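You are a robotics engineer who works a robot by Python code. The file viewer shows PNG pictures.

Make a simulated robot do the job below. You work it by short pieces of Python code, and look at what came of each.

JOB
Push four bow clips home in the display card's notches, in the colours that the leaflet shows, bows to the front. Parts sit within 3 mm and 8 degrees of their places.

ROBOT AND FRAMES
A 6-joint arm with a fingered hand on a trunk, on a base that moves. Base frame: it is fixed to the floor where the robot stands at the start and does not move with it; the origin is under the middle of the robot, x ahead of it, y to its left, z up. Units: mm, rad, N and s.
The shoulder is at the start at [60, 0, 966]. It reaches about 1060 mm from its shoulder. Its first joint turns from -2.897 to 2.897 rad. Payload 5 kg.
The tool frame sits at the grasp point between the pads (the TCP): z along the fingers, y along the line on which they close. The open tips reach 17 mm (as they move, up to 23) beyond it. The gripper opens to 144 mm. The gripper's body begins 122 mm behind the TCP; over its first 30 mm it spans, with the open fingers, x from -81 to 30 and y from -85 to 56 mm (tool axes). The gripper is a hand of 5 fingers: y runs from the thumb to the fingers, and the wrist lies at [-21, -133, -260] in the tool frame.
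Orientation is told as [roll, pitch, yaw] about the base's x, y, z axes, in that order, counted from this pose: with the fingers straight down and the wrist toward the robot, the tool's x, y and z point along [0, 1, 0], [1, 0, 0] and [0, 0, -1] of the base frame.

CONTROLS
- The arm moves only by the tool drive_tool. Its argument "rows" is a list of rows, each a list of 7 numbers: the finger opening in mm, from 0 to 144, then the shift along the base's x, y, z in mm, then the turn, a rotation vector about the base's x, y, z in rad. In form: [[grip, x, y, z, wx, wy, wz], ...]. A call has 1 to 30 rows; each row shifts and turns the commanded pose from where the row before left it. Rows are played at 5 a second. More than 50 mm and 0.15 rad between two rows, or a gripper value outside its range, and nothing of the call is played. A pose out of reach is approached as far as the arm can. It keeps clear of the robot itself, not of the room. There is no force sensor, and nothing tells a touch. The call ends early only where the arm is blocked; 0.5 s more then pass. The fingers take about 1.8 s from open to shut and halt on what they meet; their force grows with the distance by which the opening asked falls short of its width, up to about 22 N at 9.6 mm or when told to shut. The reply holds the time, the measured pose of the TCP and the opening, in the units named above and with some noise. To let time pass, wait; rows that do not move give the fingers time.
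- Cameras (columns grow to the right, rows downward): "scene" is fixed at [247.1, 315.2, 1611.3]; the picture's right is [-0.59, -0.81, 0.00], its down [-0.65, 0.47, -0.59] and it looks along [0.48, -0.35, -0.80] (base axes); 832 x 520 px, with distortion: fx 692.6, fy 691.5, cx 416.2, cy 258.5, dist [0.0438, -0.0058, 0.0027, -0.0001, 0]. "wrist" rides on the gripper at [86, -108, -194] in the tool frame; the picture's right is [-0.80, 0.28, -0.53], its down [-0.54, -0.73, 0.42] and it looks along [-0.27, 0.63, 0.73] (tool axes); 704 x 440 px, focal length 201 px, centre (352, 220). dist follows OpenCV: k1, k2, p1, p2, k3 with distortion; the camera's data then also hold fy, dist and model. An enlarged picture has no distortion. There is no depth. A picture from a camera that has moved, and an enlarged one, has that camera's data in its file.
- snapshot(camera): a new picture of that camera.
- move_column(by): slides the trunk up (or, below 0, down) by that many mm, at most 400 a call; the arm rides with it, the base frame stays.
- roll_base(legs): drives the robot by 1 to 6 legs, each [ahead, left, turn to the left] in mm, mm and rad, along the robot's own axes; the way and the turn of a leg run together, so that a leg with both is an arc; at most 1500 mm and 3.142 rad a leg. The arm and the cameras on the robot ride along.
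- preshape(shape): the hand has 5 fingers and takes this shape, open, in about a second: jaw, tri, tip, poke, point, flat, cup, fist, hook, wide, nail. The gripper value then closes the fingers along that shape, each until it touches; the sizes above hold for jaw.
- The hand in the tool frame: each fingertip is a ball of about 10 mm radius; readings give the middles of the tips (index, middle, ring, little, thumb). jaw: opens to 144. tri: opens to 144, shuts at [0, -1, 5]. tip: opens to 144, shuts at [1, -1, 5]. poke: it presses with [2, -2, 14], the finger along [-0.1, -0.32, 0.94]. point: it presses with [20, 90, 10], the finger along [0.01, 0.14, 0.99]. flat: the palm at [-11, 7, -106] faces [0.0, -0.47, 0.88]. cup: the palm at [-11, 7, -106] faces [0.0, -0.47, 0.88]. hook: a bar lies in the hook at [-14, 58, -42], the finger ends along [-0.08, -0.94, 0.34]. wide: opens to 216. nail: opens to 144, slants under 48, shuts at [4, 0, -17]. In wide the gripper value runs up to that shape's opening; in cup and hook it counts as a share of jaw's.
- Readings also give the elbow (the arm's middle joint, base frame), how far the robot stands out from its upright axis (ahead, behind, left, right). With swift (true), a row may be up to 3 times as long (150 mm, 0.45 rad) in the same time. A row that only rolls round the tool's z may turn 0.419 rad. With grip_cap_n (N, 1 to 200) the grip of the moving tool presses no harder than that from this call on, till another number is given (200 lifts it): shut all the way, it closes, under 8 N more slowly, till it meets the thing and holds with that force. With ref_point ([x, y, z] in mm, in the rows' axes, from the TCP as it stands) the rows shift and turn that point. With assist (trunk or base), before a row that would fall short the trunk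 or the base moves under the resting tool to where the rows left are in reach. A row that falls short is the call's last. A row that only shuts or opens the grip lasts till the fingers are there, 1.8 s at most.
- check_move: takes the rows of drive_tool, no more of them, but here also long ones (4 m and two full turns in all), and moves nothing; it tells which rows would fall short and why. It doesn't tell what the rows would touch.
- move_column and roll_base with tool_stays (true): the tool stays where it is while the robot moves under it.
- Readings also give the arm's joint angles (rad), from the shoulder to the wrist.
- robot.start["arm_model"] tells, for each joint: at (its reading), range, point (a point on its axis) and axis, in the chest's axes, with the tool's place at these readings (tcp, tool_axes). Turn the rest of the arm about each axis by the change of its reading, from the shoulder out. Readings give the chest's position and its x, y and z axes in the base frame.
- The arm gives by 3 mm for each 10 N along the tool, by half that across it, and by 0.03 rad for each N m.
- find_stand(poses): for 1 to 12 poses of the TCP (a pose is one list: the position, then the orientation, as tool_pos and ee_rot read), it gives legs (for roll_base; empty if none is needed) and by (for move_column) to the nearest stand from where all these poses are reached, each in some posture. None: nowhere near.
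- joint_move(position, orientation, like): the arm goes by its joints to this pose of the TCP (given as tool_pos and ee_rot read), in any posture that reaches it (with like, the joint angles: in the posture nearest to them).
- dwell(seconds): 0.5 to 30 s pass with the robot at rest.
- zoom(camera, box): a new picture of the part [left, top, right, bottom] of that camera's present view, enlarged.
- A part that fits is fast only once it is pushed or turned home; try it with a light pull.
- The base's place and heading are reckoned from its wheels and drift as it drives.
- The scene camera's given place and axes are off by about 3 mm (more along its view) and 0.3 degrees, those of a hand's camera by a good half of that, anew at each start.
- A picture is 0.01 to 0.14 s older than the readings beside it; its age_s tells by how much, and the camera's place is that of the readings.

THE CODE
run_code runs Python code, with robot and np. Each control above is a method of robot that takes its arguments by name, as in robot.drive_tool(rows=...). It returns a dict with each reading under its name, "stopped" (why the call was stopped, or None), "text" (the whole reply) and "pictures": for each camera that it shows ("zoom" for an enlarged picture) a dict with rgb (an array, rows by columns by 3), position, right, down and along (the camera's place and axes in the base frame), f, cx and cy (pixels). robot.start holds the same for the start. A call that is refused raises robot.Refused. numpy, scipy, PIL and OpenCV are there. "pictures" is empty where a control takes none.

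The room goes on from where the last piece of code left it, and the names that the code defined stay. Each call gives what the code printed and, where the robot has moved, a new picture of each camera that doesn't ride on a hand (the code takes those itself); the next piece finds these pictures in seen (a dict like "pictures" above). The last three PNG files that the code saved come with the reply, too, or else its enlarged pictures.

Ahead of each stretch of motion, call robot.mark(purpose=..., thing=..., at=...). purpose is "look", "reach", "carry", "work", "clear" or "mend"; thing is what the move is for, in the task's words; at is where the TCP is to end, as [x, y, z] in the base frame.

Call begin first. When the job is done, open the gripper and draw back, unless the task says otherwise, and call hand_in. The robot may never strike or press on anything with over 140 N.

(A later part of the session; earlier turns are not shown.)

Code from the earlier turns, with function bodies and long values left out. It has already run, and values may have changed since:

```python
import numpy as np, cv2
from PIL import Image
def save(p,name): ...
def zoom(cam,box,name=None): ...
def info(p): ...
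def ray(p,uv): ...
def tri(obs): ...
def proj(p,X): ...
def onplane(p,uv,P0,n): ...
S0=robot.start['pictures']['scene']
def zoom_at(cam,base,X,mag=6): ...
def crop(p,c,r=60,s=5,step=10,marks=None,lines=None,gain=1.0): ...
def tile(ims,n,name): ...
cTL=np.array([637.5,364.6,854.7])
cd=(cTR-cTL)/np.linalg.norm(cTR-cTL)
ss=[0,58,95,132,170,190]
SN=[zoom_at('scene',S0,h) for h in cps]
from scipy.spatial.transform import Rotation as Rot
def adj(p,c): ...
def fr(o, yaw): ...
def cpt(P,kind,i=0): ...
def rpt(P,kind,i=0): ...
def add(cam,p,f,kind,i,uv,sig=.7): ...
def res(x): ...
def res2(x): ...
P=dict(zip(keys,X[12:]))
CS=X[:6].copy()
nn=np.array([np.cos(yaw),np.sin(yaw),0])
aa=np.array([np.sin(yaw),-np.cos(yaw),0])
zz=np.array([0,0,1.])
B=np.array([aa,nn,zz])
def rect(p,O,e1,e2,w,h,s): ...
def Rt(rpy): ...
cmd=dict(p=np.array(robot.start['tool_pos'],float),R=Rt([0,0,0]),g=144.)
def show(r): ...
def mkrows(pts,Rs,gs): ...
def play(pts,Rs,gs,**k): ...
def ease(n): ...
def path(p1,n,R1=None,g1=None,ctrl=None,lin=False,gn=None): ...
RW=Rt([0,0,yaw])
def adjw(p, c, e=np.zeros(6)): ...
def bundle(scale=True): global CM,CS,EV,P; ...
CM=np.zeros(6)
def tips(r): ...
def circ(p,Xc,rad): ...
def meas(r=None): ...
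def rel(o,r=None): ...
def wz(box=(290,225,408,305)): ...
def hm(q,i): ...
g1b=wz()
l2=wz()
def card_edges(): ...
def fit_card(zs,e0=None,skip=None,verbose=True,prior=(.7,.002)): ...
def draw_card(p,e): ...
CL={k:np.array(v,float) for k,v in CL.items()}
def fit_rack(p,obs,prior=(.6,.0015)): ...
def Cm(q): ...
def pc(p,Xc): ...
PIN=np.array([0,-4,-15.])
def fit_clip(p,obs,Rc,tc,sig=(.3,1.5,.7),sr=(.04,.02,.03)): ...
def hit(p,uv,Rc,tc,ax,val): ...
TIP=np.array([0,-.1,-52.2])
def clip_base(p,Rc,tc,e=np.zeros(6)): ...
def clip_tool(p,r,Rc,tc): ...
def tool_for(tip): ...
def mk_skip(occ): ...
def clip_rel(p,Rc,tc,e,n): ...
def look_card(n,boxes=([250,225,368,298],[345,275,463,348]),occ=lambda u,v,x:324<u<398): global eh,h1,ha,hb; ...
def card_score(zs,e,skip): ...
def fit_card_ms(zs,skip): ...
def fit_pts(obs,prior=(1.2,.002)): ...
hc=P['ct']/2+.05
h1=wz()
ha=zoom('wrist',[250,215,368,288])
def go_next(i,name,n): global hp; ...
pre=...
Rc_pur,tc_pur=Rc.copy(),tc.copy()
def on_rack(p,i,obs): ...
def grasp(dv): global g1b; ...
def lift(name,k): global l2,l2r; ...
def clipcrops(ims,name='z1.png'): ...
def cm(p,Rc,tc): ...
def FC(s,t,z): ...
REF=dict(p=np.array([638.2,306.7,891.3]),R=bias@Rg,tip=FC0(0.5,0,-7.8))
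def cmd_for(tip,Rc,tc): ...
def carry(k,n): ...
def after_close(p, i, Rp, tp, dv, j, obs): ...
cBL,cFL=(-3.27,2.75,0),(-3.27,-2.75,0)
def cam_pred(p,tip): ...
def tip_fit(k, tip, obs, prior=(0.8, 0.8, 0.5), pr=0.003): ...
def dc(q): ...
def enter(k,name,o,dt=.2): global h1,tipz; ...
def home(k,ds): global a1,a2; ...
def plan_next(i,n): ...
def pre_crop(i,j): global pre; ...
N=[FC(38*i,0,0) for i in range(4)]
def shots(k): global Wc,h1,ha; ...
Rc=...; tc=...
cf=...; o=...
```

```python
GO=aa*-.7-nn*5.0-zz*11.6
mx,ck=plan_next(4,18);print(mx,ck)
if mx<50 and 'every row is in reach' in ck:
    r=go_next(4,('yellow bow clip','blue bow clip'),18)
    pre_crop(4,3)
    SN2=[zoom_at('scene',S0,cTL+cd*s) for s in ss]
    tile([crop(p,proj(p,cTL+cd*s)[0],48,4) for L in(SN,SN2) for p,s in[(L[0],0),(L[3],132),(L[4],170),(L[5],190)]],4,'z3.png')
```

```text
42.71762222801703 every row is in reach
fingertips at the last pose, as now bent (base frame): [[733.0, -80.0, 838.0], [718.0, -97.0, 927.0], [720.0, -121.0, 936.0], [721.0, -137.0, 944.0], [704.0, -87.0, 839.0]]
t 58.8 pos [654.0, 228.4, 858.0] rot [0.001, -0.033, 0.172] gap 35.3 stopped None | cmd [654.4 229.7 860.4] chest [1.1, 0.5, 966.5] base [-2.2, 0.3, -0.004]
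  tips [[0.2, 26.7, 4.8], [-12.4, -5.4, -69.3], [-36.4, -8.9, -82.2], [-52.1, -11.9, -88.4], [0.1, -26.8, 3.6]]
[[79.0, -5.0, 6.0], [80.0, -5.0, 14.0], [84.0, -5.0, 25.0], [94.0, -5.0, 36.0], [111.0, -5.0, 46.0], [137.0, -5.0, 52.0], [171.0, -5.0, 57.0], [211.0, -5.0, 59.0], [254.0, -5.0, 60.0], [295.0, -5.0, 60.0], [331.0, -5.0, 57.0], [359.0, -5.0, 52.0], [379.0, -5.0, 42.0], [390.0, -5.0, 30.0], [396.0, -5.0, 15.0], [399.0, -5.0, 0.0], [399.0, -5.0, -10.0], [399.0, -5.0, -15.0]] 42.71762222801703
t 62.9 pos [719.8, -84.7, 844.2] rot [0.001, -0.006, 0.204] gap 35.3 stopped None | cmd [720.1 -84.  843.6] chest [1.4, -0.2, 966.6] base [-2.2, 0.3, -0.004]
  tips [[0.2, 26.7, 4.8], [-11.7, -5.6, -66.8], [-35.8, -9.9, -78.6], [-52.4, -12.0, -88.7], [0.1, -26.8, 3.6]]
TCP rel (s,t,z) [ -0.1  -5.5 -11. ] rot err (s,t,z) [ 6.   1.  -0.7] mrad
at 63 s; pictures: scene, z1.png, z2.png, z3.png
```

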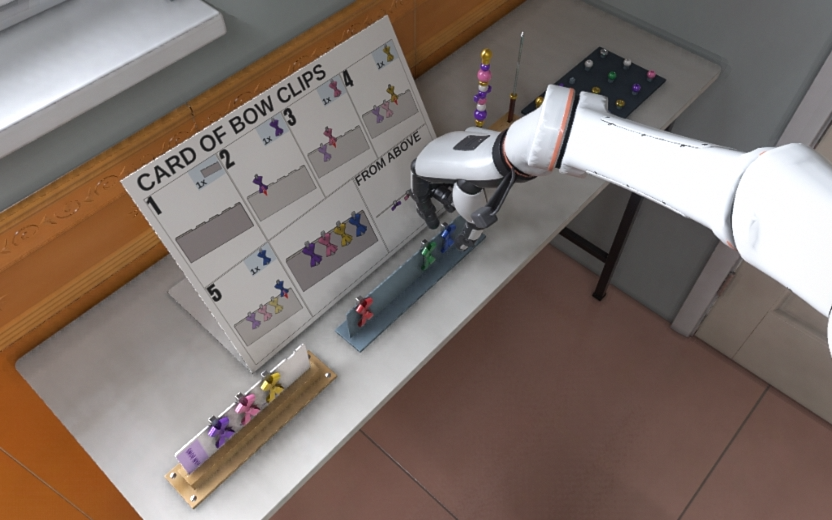

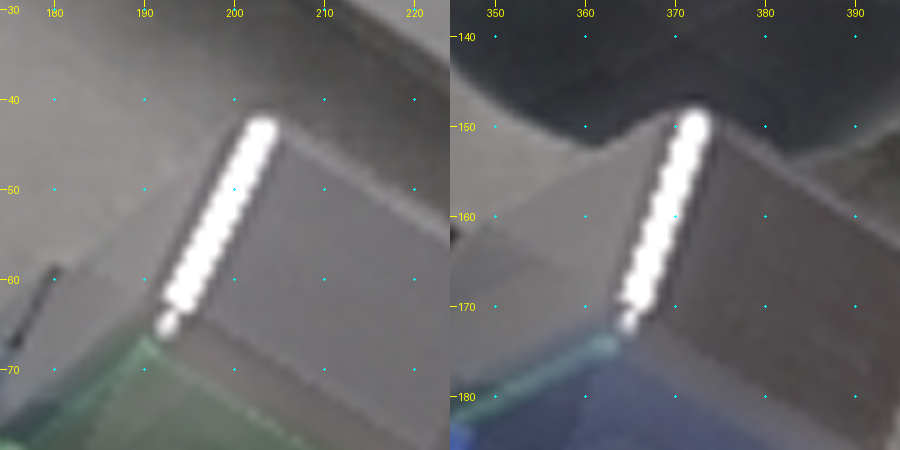

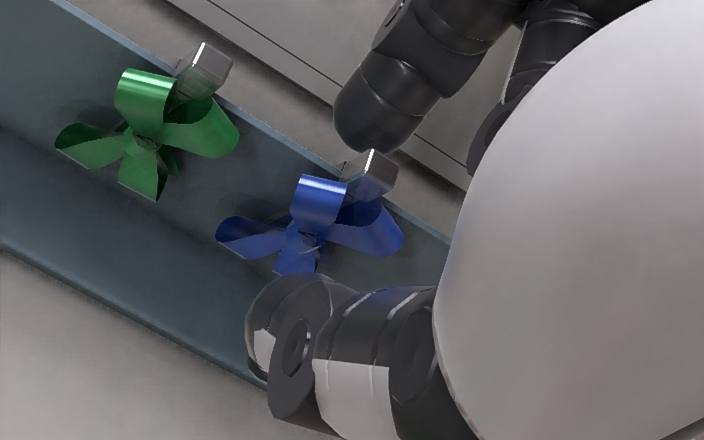

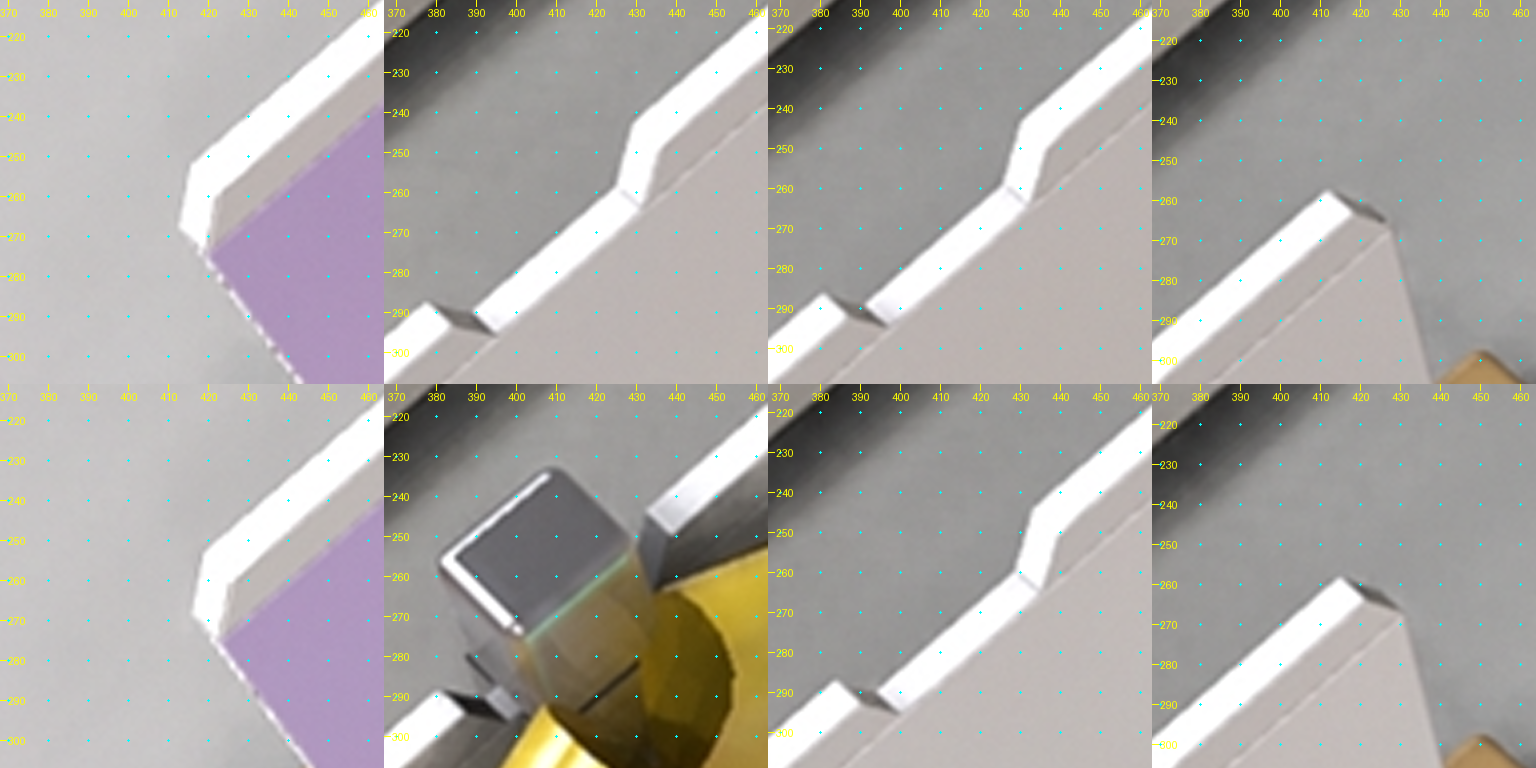

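```python
print('card shift',B@(onplane(adj(SN2[4],CS),(435.5,265.2),cpt(P,'rf',3),zz)-onplane(adj(SN[4],CS),(432.3,264.3),cpt(P,'rf',3),zz)))
Rp,tp=on_rack(pre,4,[('BL',4,(372.2,149.8)),('FL',4,(364.7,171.7)),('BL',3,(203,43.6)),('FL',3,(192.5,65))])
d=Rp.T@((tp+Rp@PIN)-(tc_pur+Rc_pur@PIN))
dv=np.clip(d-np.array([-.1,-.3,0]),-2.5,2.5)*[.8,.8,.5];print(dv)
r=grasp(dv)
ft=np.array(r['fingertips']);sep=np.linalg.norm(ft[0]-ft[4]);print(sep)
if r['stopped'] is None and 27<sep<35:
    lift('blue bow clip',3)
    tile([crop(im,(290,150),(125,125),2,step=20,gain=1.4) for im in(g1b,l2)]+[crop(g1b,(196,55),(25,25),9,step=10,gain=1.3)],3,'z2.png')
    clipcrops([g1b,l2])
```

```text
card shift [ 0.3 -0.6  0. ]
rack fit [0.3 0.1 0.1] [ 0.1  0.2 -0.3] [-0.  -0.1 -0.1  0.2  0.1 -0.2 -0.   0.1]
pinch point of this clip vs purple grip [ 0.2 -0.4  0.7]
[ 0.2 -0.1  0.3]
t 65.4 pos [719.3, -84.7, 844.3] rot [0.001, -0.006, 0.204] gap 9.9 stopped None | cmd [720.1 -84.2 843.9] chest [1.4, -0.2, 966.5] base [-2.2, 0.3, -0.004]
  tips [[1.6, 14.4, 6.6], [-12.1, -5.8, -75.2], [-34.7, -9.8, -86.2], [-51.2, -11.3, -95.3], [0.1, -14.5, 4.3]]
TCP rel (s,t,z) [ -0.1  -6.  -10.9] rot err (s,t,z) [ 6.   1.  -0.7] mrad
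29.030156733989568
t 67.7 pos [719.7, -85.8, 908.2] rot [0.001, -0.006, 0.204] gap 9.9 stopped None | cmd [720.1 -84.2 907.9] chest [1.3, -0.3, 966.6] base [-2.2, 0.3, -0.004]
  tips [[1.9, 15.3, 6.0], [-12.6, -3.4, -83.0], [-34.7, -5.8, -92.1], [-53.7, -8.7, -100.4], [0.1, -14.5, 4.3]]
TCP rel (s,t,z) [ 1.  -5.8 53. ] rot err (s,t,z) [ 6.   1.  -0.7] mrad
at 68 s; pictures: scene, z2.png, z1.png
```

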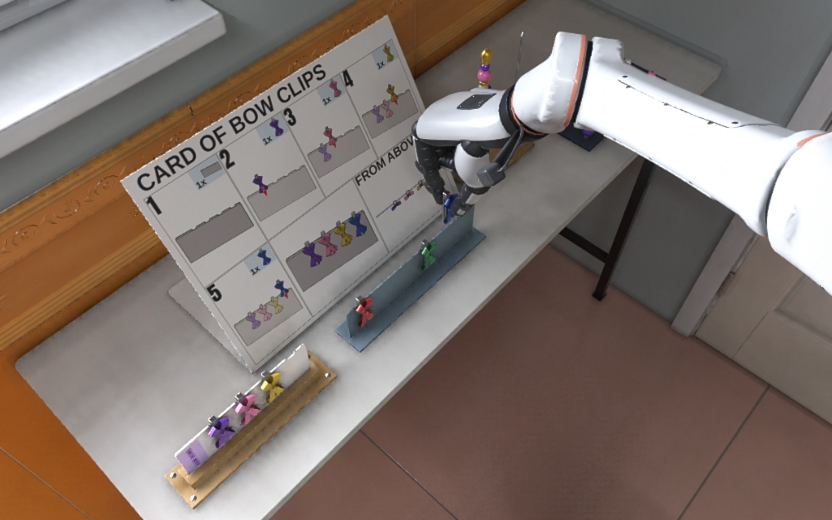

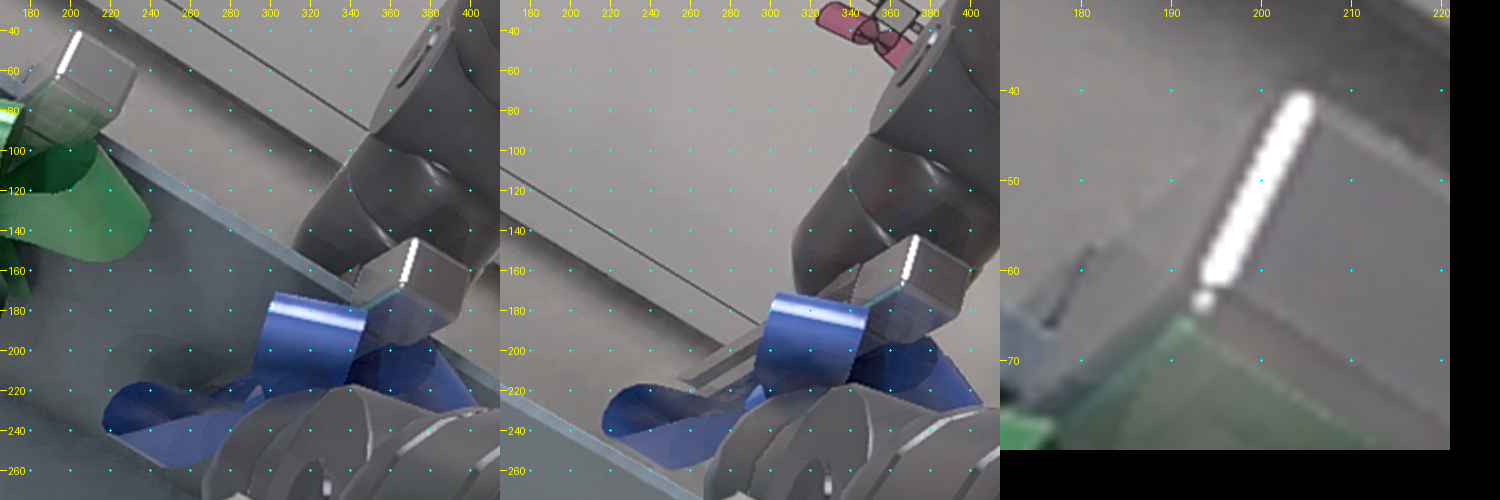

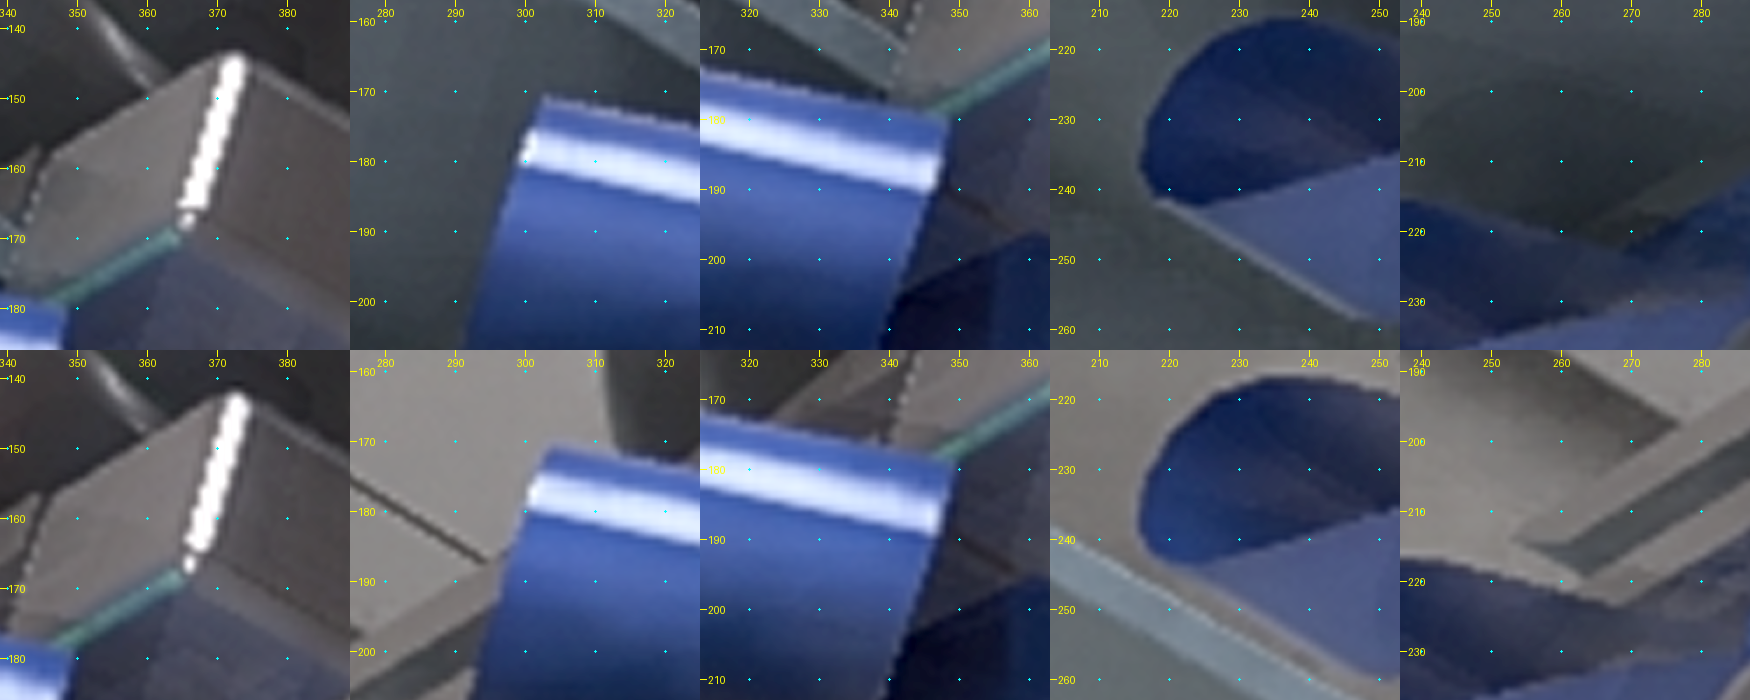

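```python
CT=-.65;CE=card_edges();N=[FC(38*i,0,0) for i in range(4)];DN=-zz+nn*(-CT/75.)
Rp2,tp2=after_close(g1b,4,Rp,tp,dv,3,[(cBL,(204.3,41.8)),(cFL,(193.6,63.4))])
Rp2,tp2=fit_clip(g1b,dict(BL=(372.3,145.3),FL=(365.5,167.5),LO=(302.5,170.8),LI=(348.6,180.1),LL=(218,241.5)),Rp2,tp2,sig=(.8,.4,.1),sr=(.01,.03,.03))
Rc,tc=fit_clip(l2,dict(BL=(372.6,143.9),FL=(366,166.4),LO=(303,170.8),LI=(349.5,179),LL=(217.7,242.6),TP=(254,214.5)),Rp2,tp2)
dt_=Rc_pur.T@(tc+Rc@TIP-tc_pur-Rc_pur@TIP);print('tip vs purple',dt_,np.degrees(Rot.from_matrix(Rc_pur.T@Rc).as_rotvec()))
REF['tip']=REF['tip']+B.T@np.array([-.7,-.5,-.6])
pl=carry(3,13)
if np.abs(dt_).max()<2.5:
    r=play(*pl);rel(N[3]);shots(3)
```

```text
extra step [-0.3 -0.4 -0.3] [-0.1  0.   0.   0.1 -0.3 -0.4 -0.3]
vs purple [0.2 0.1 0.7]
clip moved [-0.1  0.3  0. ] deg [-0.3 -0.3  0.7] res [ 0.   0.   0.   0.2 -0.  -0.  -0.1 -0.2  0.  -0. ]
clip moved [-0.   0.2  0.1] deg [-0.6  0.3  1.1] res [-0.2  0.1  0.2  0.1  0.1 -0.2 -0.2 -0.   0.1  0.1 -0.  -0. ]
tip vs purple [0.  0.1 0.7] [-0.7  0.1  0.7]
[[282.0, 2.0, 2.0], [273.0, 2.0, 6.0], [254.0, 2.0, 11.0], [227.0, 2.0, 16.0], [190.0, 1.0, 21.0], [148.0, 1.0, 25.0], [104.0, 1.0, 26.0], [66.0, 0.0, 24.0], [35.0, 0.0, 20.0], [15.0, 0.0, 14.0], [5.0, 0.0, 7.0], [1.0, 0.0, 2.0], [0.0, 0.0, 0.0]] 43.20478486021232 [ 1.9 -0.  -1.9]
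t 70.7 pos [660.1, 193.1, 906.8] rot [0.001, -0.034, 0.168] gap 9.9 stopped None | cmd [660.2 194.8 906.8] chest [1.5, -0.2, 965.3] base [-2.2, 0.3, -0.004]
  tips [[1.9, 15.3, 6.0], [-12.6, -3.4, -83.0], [-34.7, -5.8, -92.1], [-53.7, -8.7, -100.4], [1.2, -14.7, 3.6]]
TCP rel (s,t,z) [ 1.9 -7.4 48.7] rot err (s,t,z) [ 34.    0.4 -36.7] mrad
at 71 s; pictures: scene, z1.png, z2.png
```

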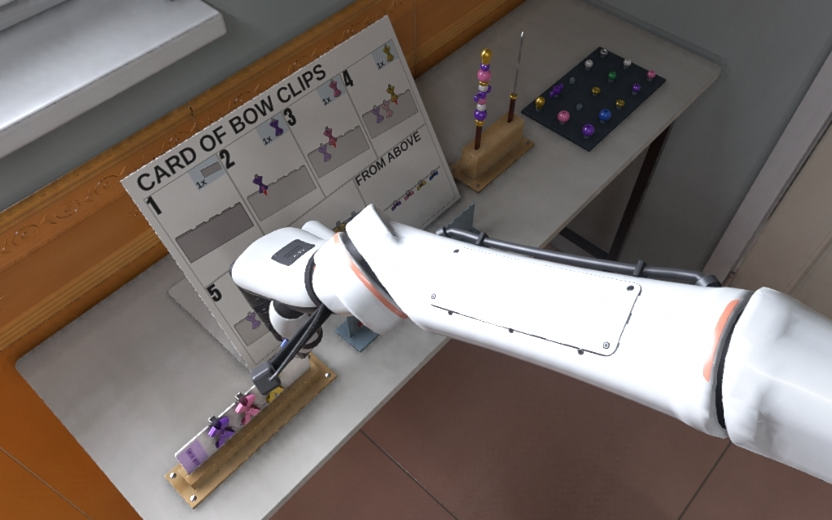

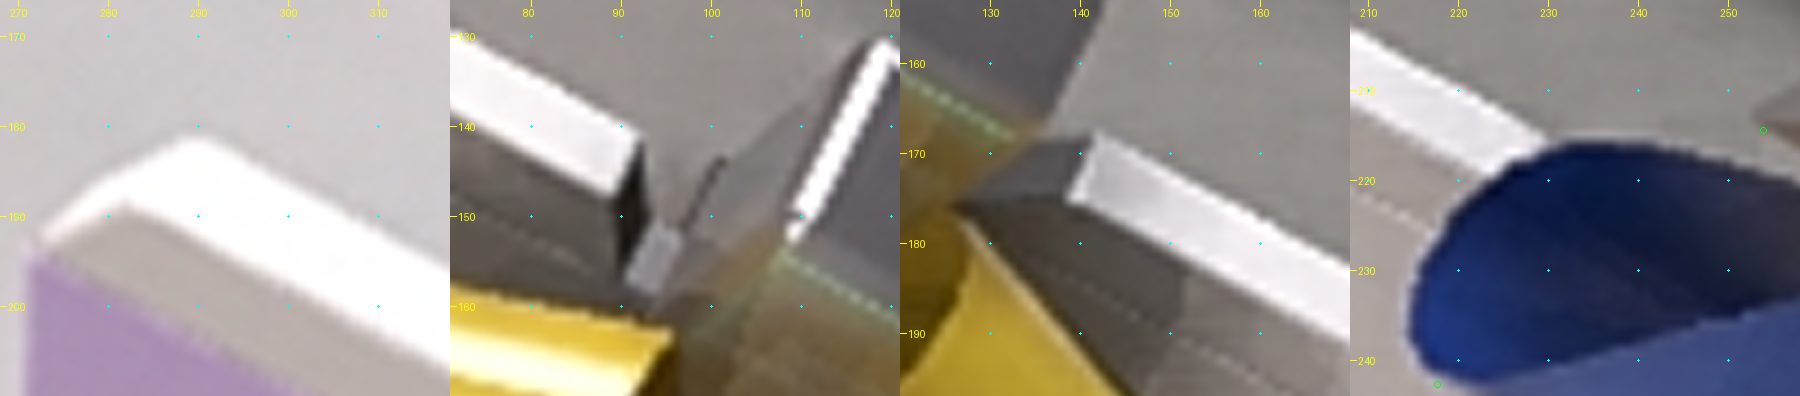

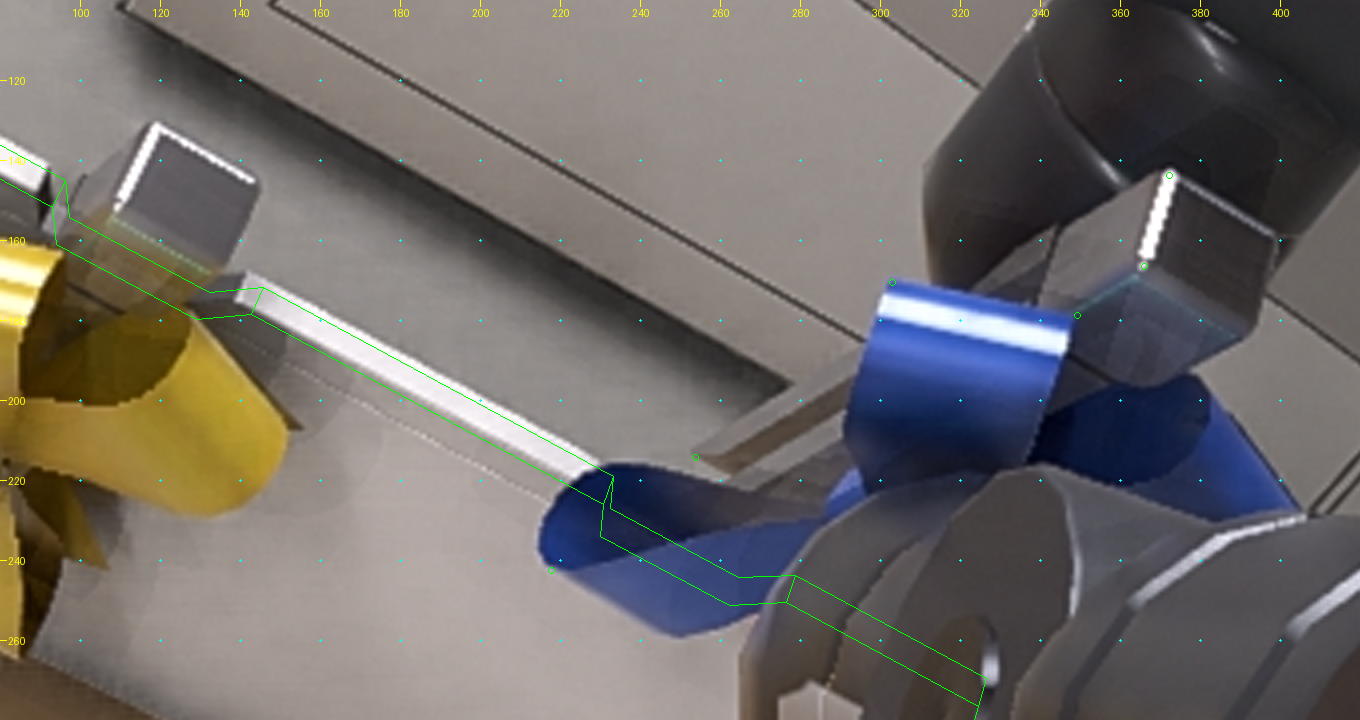

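```python
Rc,tc=fit_clip(h1,dict(BL=(372.4,143.5),FL=(365.7,166),LO=(302.6,170),LI=(349,178.6),LL=(216.9,241.7),TP=(253.3,213.7)),Rc,tc,sig=(.3,.5,.2))
o,cf=tip_fit(3,N[3]+zz*7.8,[(ha,FC(-51.1,hc,4),(290.5,181)),(ha,FC(-51.1,-hc,4),(282,188.7)),(h1,FC(76-6.67,hc,4),(92.2,140.8)),(h1,FC(76-6.67,-hc,4),(89,147.8)),(h1,FC(76+6.67,hc,4),(141.6,167.8)),(h1,FC(76+6.67,-hc,4),(138.6,175.2))])
crop(h1,(240,185),(160,70),5,step=20,marks=cm(h1,Rc,tc),lines=dc(cf(h1))).save('z1.png')
```

```text
clip moved [-0.1  0.  -0. ] deg [ 0.   0.2 -0.2] res [-0.2  0.1  0.2  0.1  0.2 -0.1 -0.1 -0.1  0.1  0.  -0.  -0. ]
tip rel notch [ 1.04 -0.33  7.98] sd [0.06 0.15 0.27] turn mrad [-0.04  3.11 -4.61] res [-0.4  0.1  0.4 -0.3  0.   0.2 -0.2  0.4  0.2 -0.1 -0.  -0.2]
at 71 s; pictures: z1.png
```

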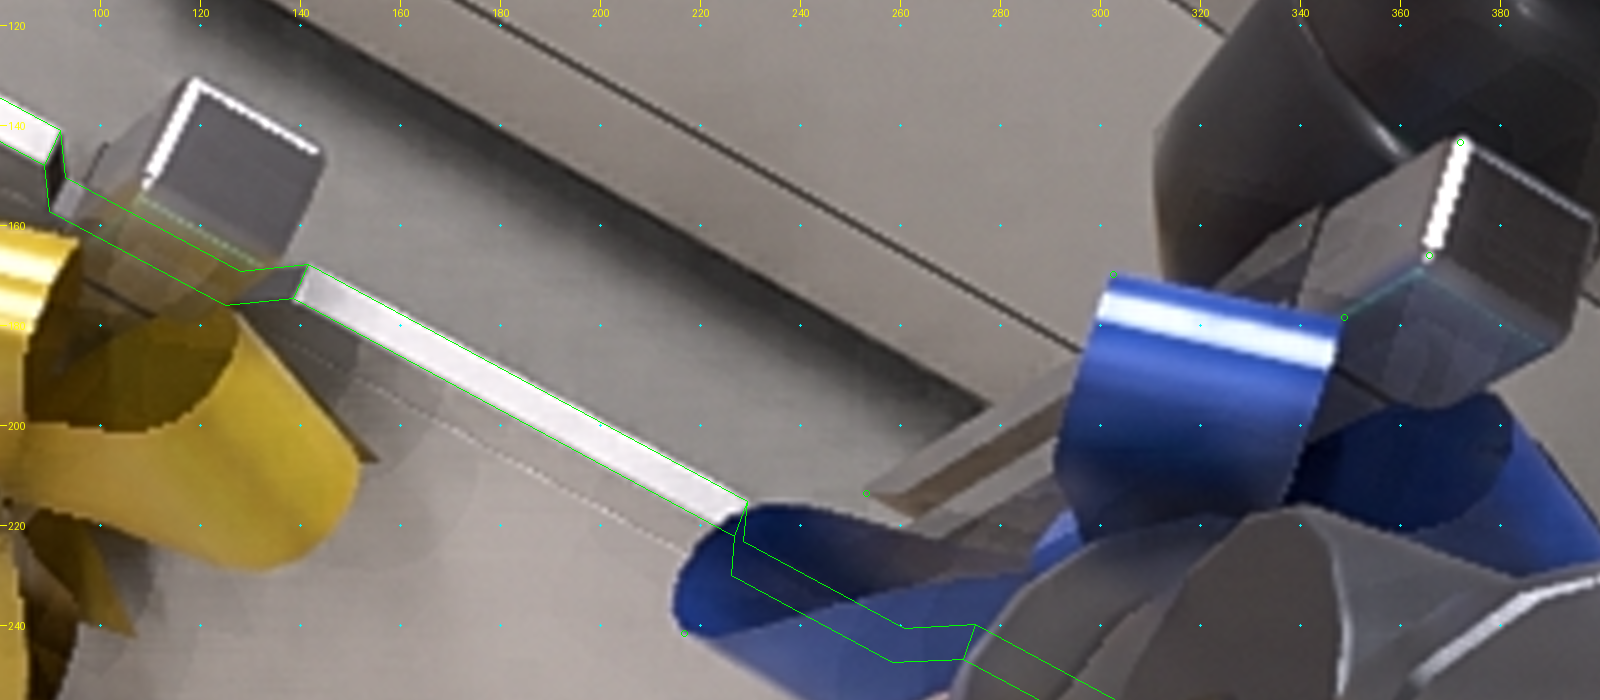

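```python
enter(3,'blue bow clip',o,dt=.1)
```

```text
t 72.0 pos [660.5, 193.6, 889.2] rot [0.001, -0.033, 0.168] gap 9.9 stopped None | cmd [660.6 195.7 890.8] chest [1.6, -0.2, 965.3] base [-2.2, 0.3, -0.004]
  tips [[1.9, 15.3, 6.0], [-12.6, -3.4, -83.0], [-34.7, -5.8, -92.1], [-53.7, -8.7, -100.4], [1.2, -14.7, 3.6]]
TCP rel (s,t,z) [ 1.5 -6.9 31.1] rot err (s,t,z) [ 33.    0.4 -36.7] mrad
at 72 s; pictures: scene, z1.png
```

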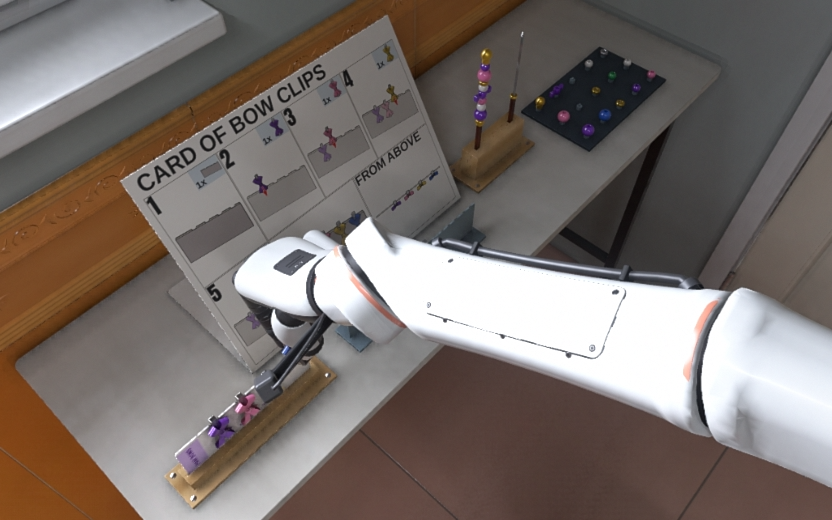

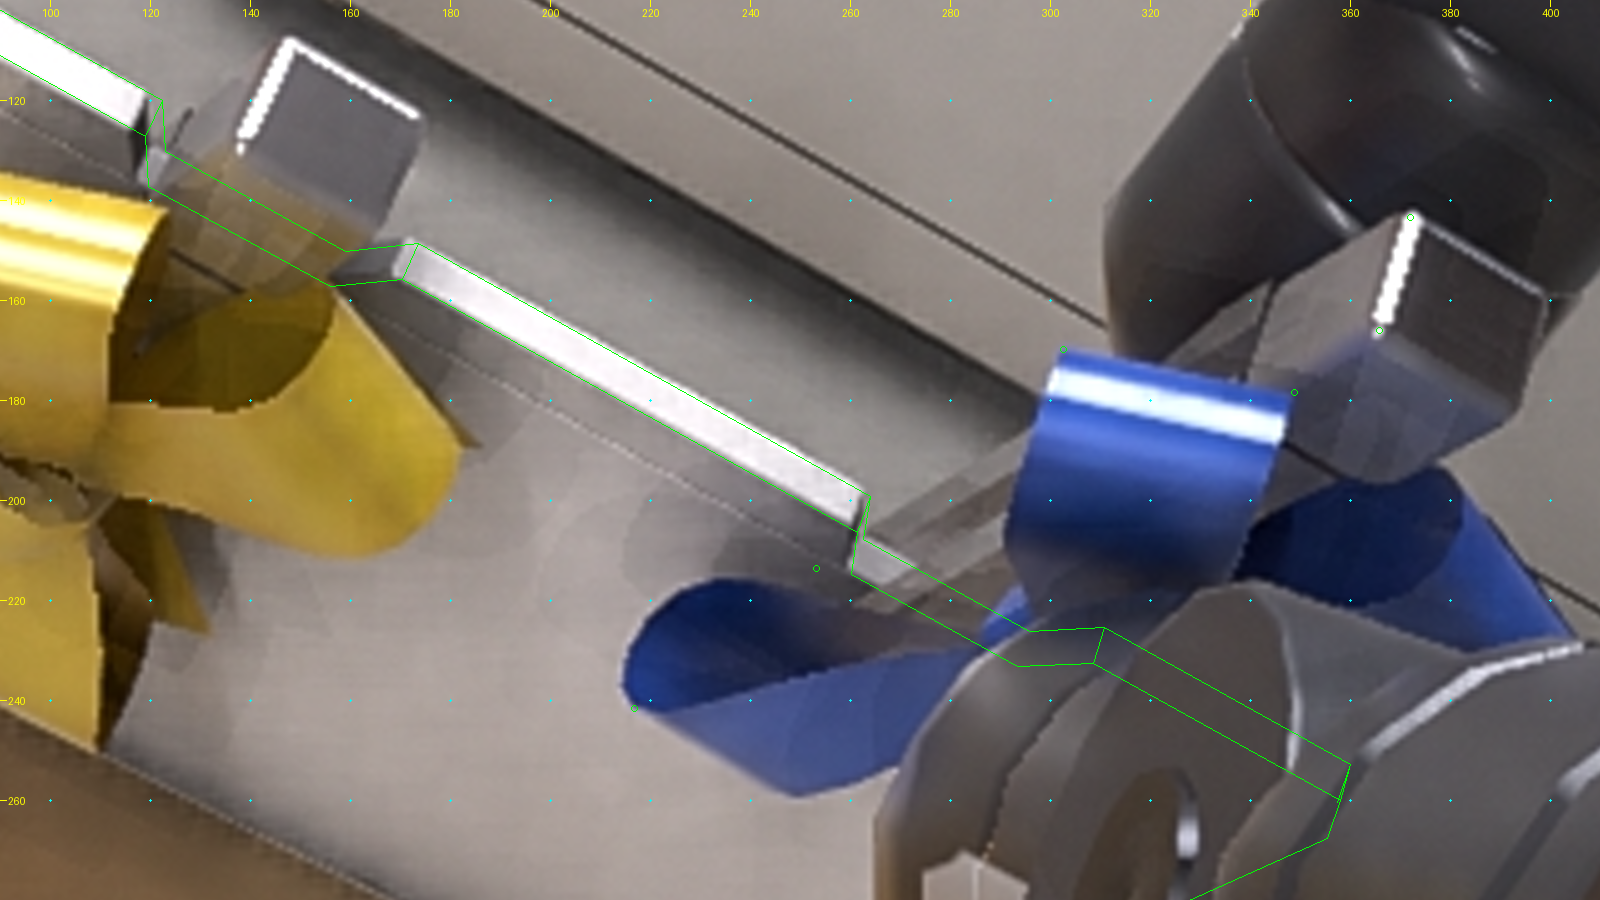

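```python
home(3,-.2)
```

```text
t 73.9 pos [662.1, 195.6, 856.6] rot [-0.003, -0.035, 0.171] gap 10.0 stopped None | cmd [660.9 196.  851.8] chest [1.0, -0.4, 965.4] base [-2.2, 0.3, -0.004]
  tips [[1.5, 13.5, 5.9], [-12.6, -3.4, -83.0], [-34.7, -5.8, -92.1], [-53.7, -8.7, -100.4], [0.5, -14.5, 4.3]]
TCP rel (s,t,z) [-0.2 -4.9 -1.5] rot err (s,t,z) [ 34.9  -3.6 -33.7] mrad
t 74.9 pos [659.6, 194.8, 857.8] rot [0.001, -0.033, 0.168] gap 9.6 stopped None | cmd [660.8 196.  859.3] chest [1.6, -0.1, 965.2] base [-2.2, 0.3, -0.004]
  tips [[1.5, 13.5, 5.9], [-12.6, -3.4, -83.0], [-34.7, -5.8, -92.1], [-53.7, -8.7, -100.4], [0.8, -14.8, 3.7]]
TCP rel (s,t,z) [ 0.1 -7.5 -0.3] rot err (s,t,z) [ 33.    0.4 -36.7] mrad
at 75 s; pictures: scene, z1.png
```

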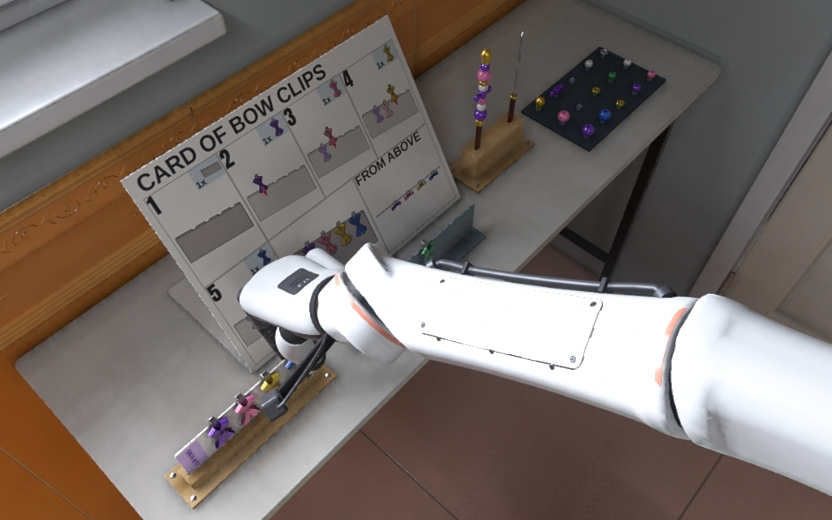

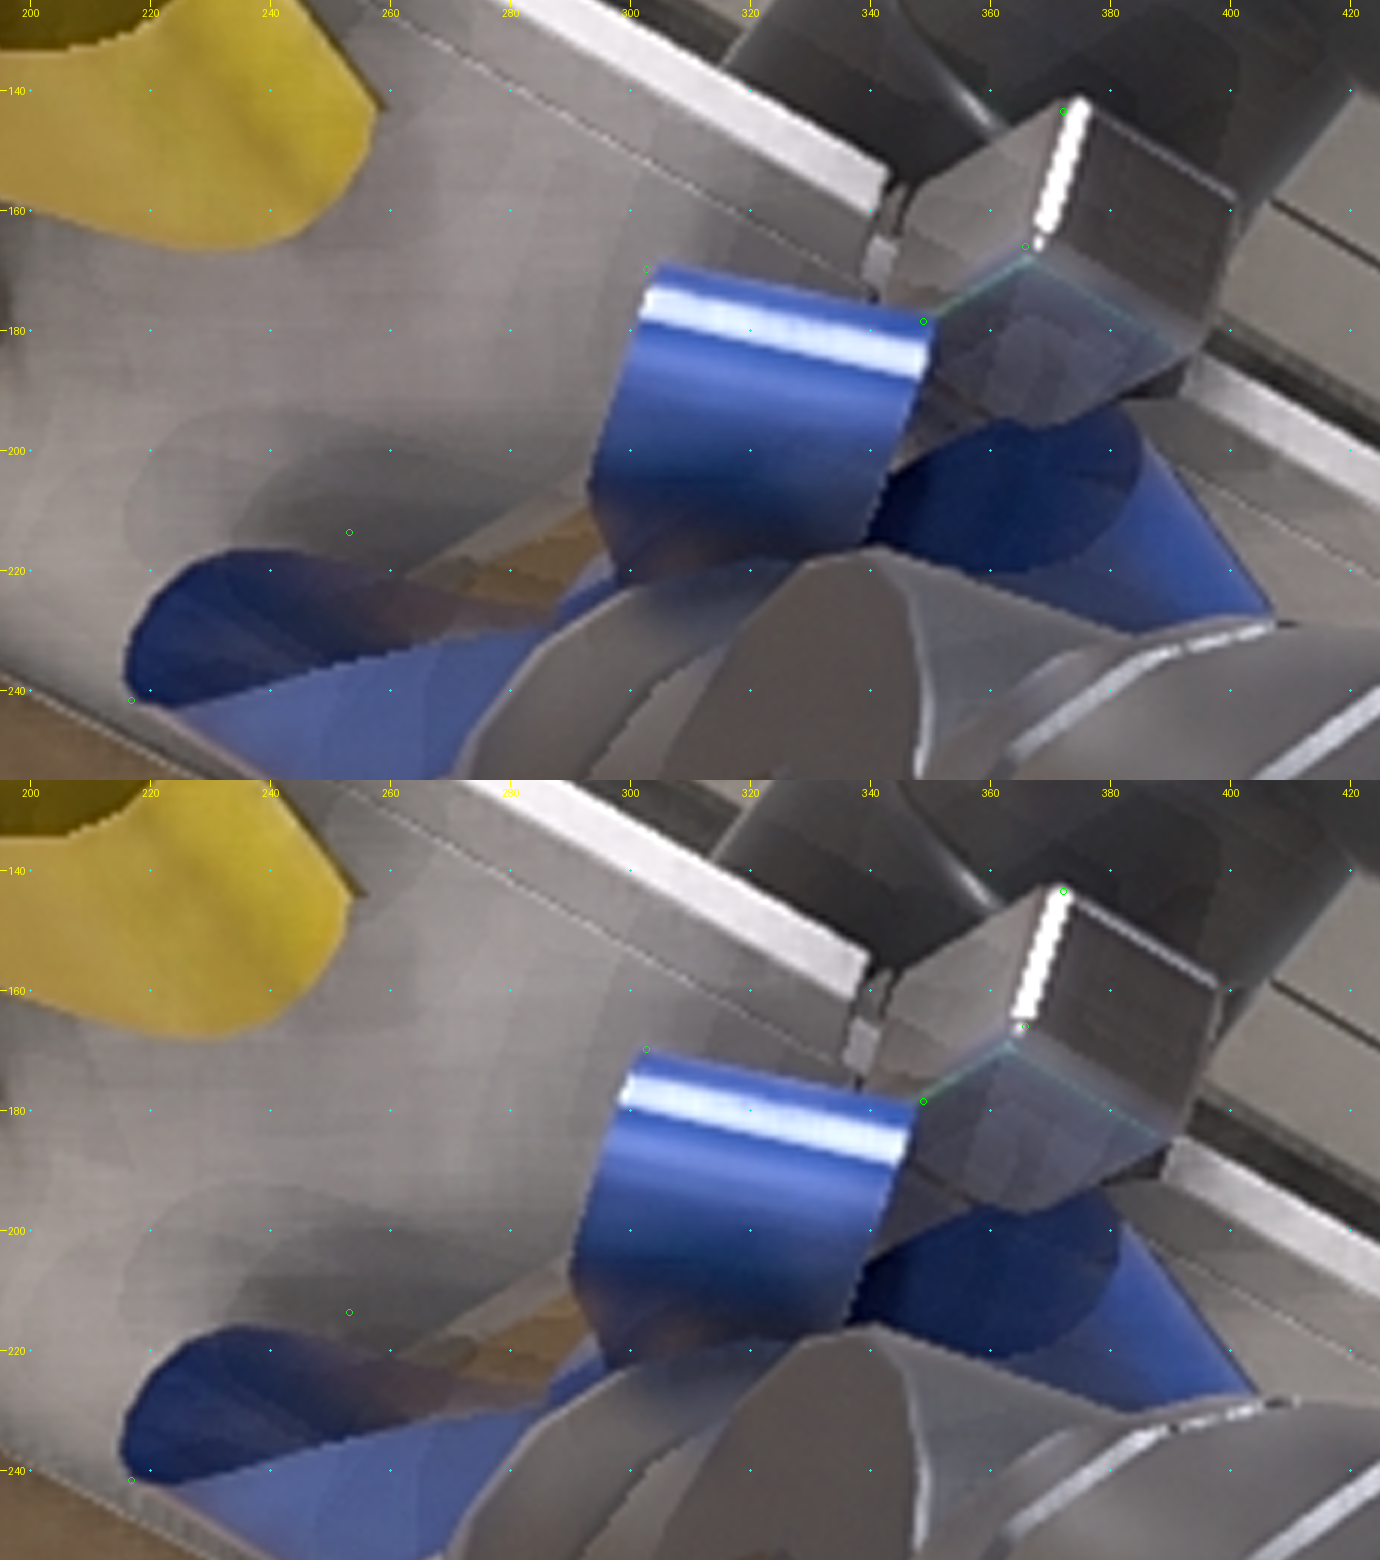

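```python
g=np.array([585,95,975.]);p0=cmd['p'].copy()
robot.mark(purpose='clear',thing='blue bow clip',at=[float(v) for v in g])
play([p0],[cmd['R']],[36])
r=play(*path(g,10,RW,70,ctrl=[p0+zz*70,p0+zz*110]))
fs=zoom('scene',[165,335,335,495],'z1.png')
Wf=robot.snapshot(camera='wrist')['pictures']['wrist'];q=adjw(Wf,CM)
uv=proj(q,np.array([FC(-60,0,15),FC(145,0,15),FC(-60,-15,-60),FC(145,-15,-60)]));print(uv)
fw=zoom('wrist',[int(max(0,uv[:,0].min()-5)),int(max(0,uv[:,1].min()-5)),int(uv[:,0].max()+5),int(uv[:,1].max()+5)])
Image.fromarray(fw['rgb']).resize((1408,880),Image.LANCZOS).save('z2.png')
FS=[zoom_at('scene',S0,cTL+cd*s) for s in ss[1:5]]
ims=[]
for k,p in enumerate(FS):
    q=adj(p,CS);mk=[proj(q,FC(38*k+a,b,10.3))[0] for a,b in[(-3.27,-2.75),(-3.27,2.75),(3.27,2.75),(3.27,-2.75)]]+[proj(q,FC(38*k+CL[n][0],CL[n][1],10.3+CL[n][2]))[0] for n in('LL',)]+[proj(q,FC(38*k+a,b,10.3+c))[0] for a,b,c in[(12.6,-10.5,-44.2),(3.6,-9.6,-47.1),(-3.5,-10.6,-46.9)]]
    ims.append(crop(p,proj(q,FC(38*k,-5,-14))[0],(100,115),3,step=0,marks=mk,lines=dc(q)))
tile(ims,2,'z3.png')
```

```text
t 76.6 pos [659.6, 194.7, 858.0] rot [0.001, -0.031, 0.168] gap 34.8 stopped None | cmd [660.8 196.  859.3] chest [1.6, -0.2, 965.3] base [-2.2, 0.3, -0.004]
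  tips [[1.4, 27.9, 6.0], [-12.0, -4.7, -68.9], [-34.3, -8.3, -81.1], [-51.9, -10.7, -90.0], [-0.3, -29.3, 3.7]]
t 79.1 pos [584.9, 94.3, 975.0] rot [0.002, -0.003, 0.207] gap 68.7 stopped None | cmd [585.  95. 975.] chest [1.3, -0.5, 965.3] base [-2.2, 0.3, -0.004]
  tips [[0.4, 44.6, 6.0], [-12.9, -3.8, -66.6], [-34.7, -9.8, -78.9], [-51.0, -11.8, -87.7], [0.0, -45.7, 3.8]]
[[195.1 140.9]
 [310.8 215.5]
 [190.4 175.5]
 [293.5 236.9]]
at 79 s; pictures: scene, z1.png, z2.png, z3.png
```

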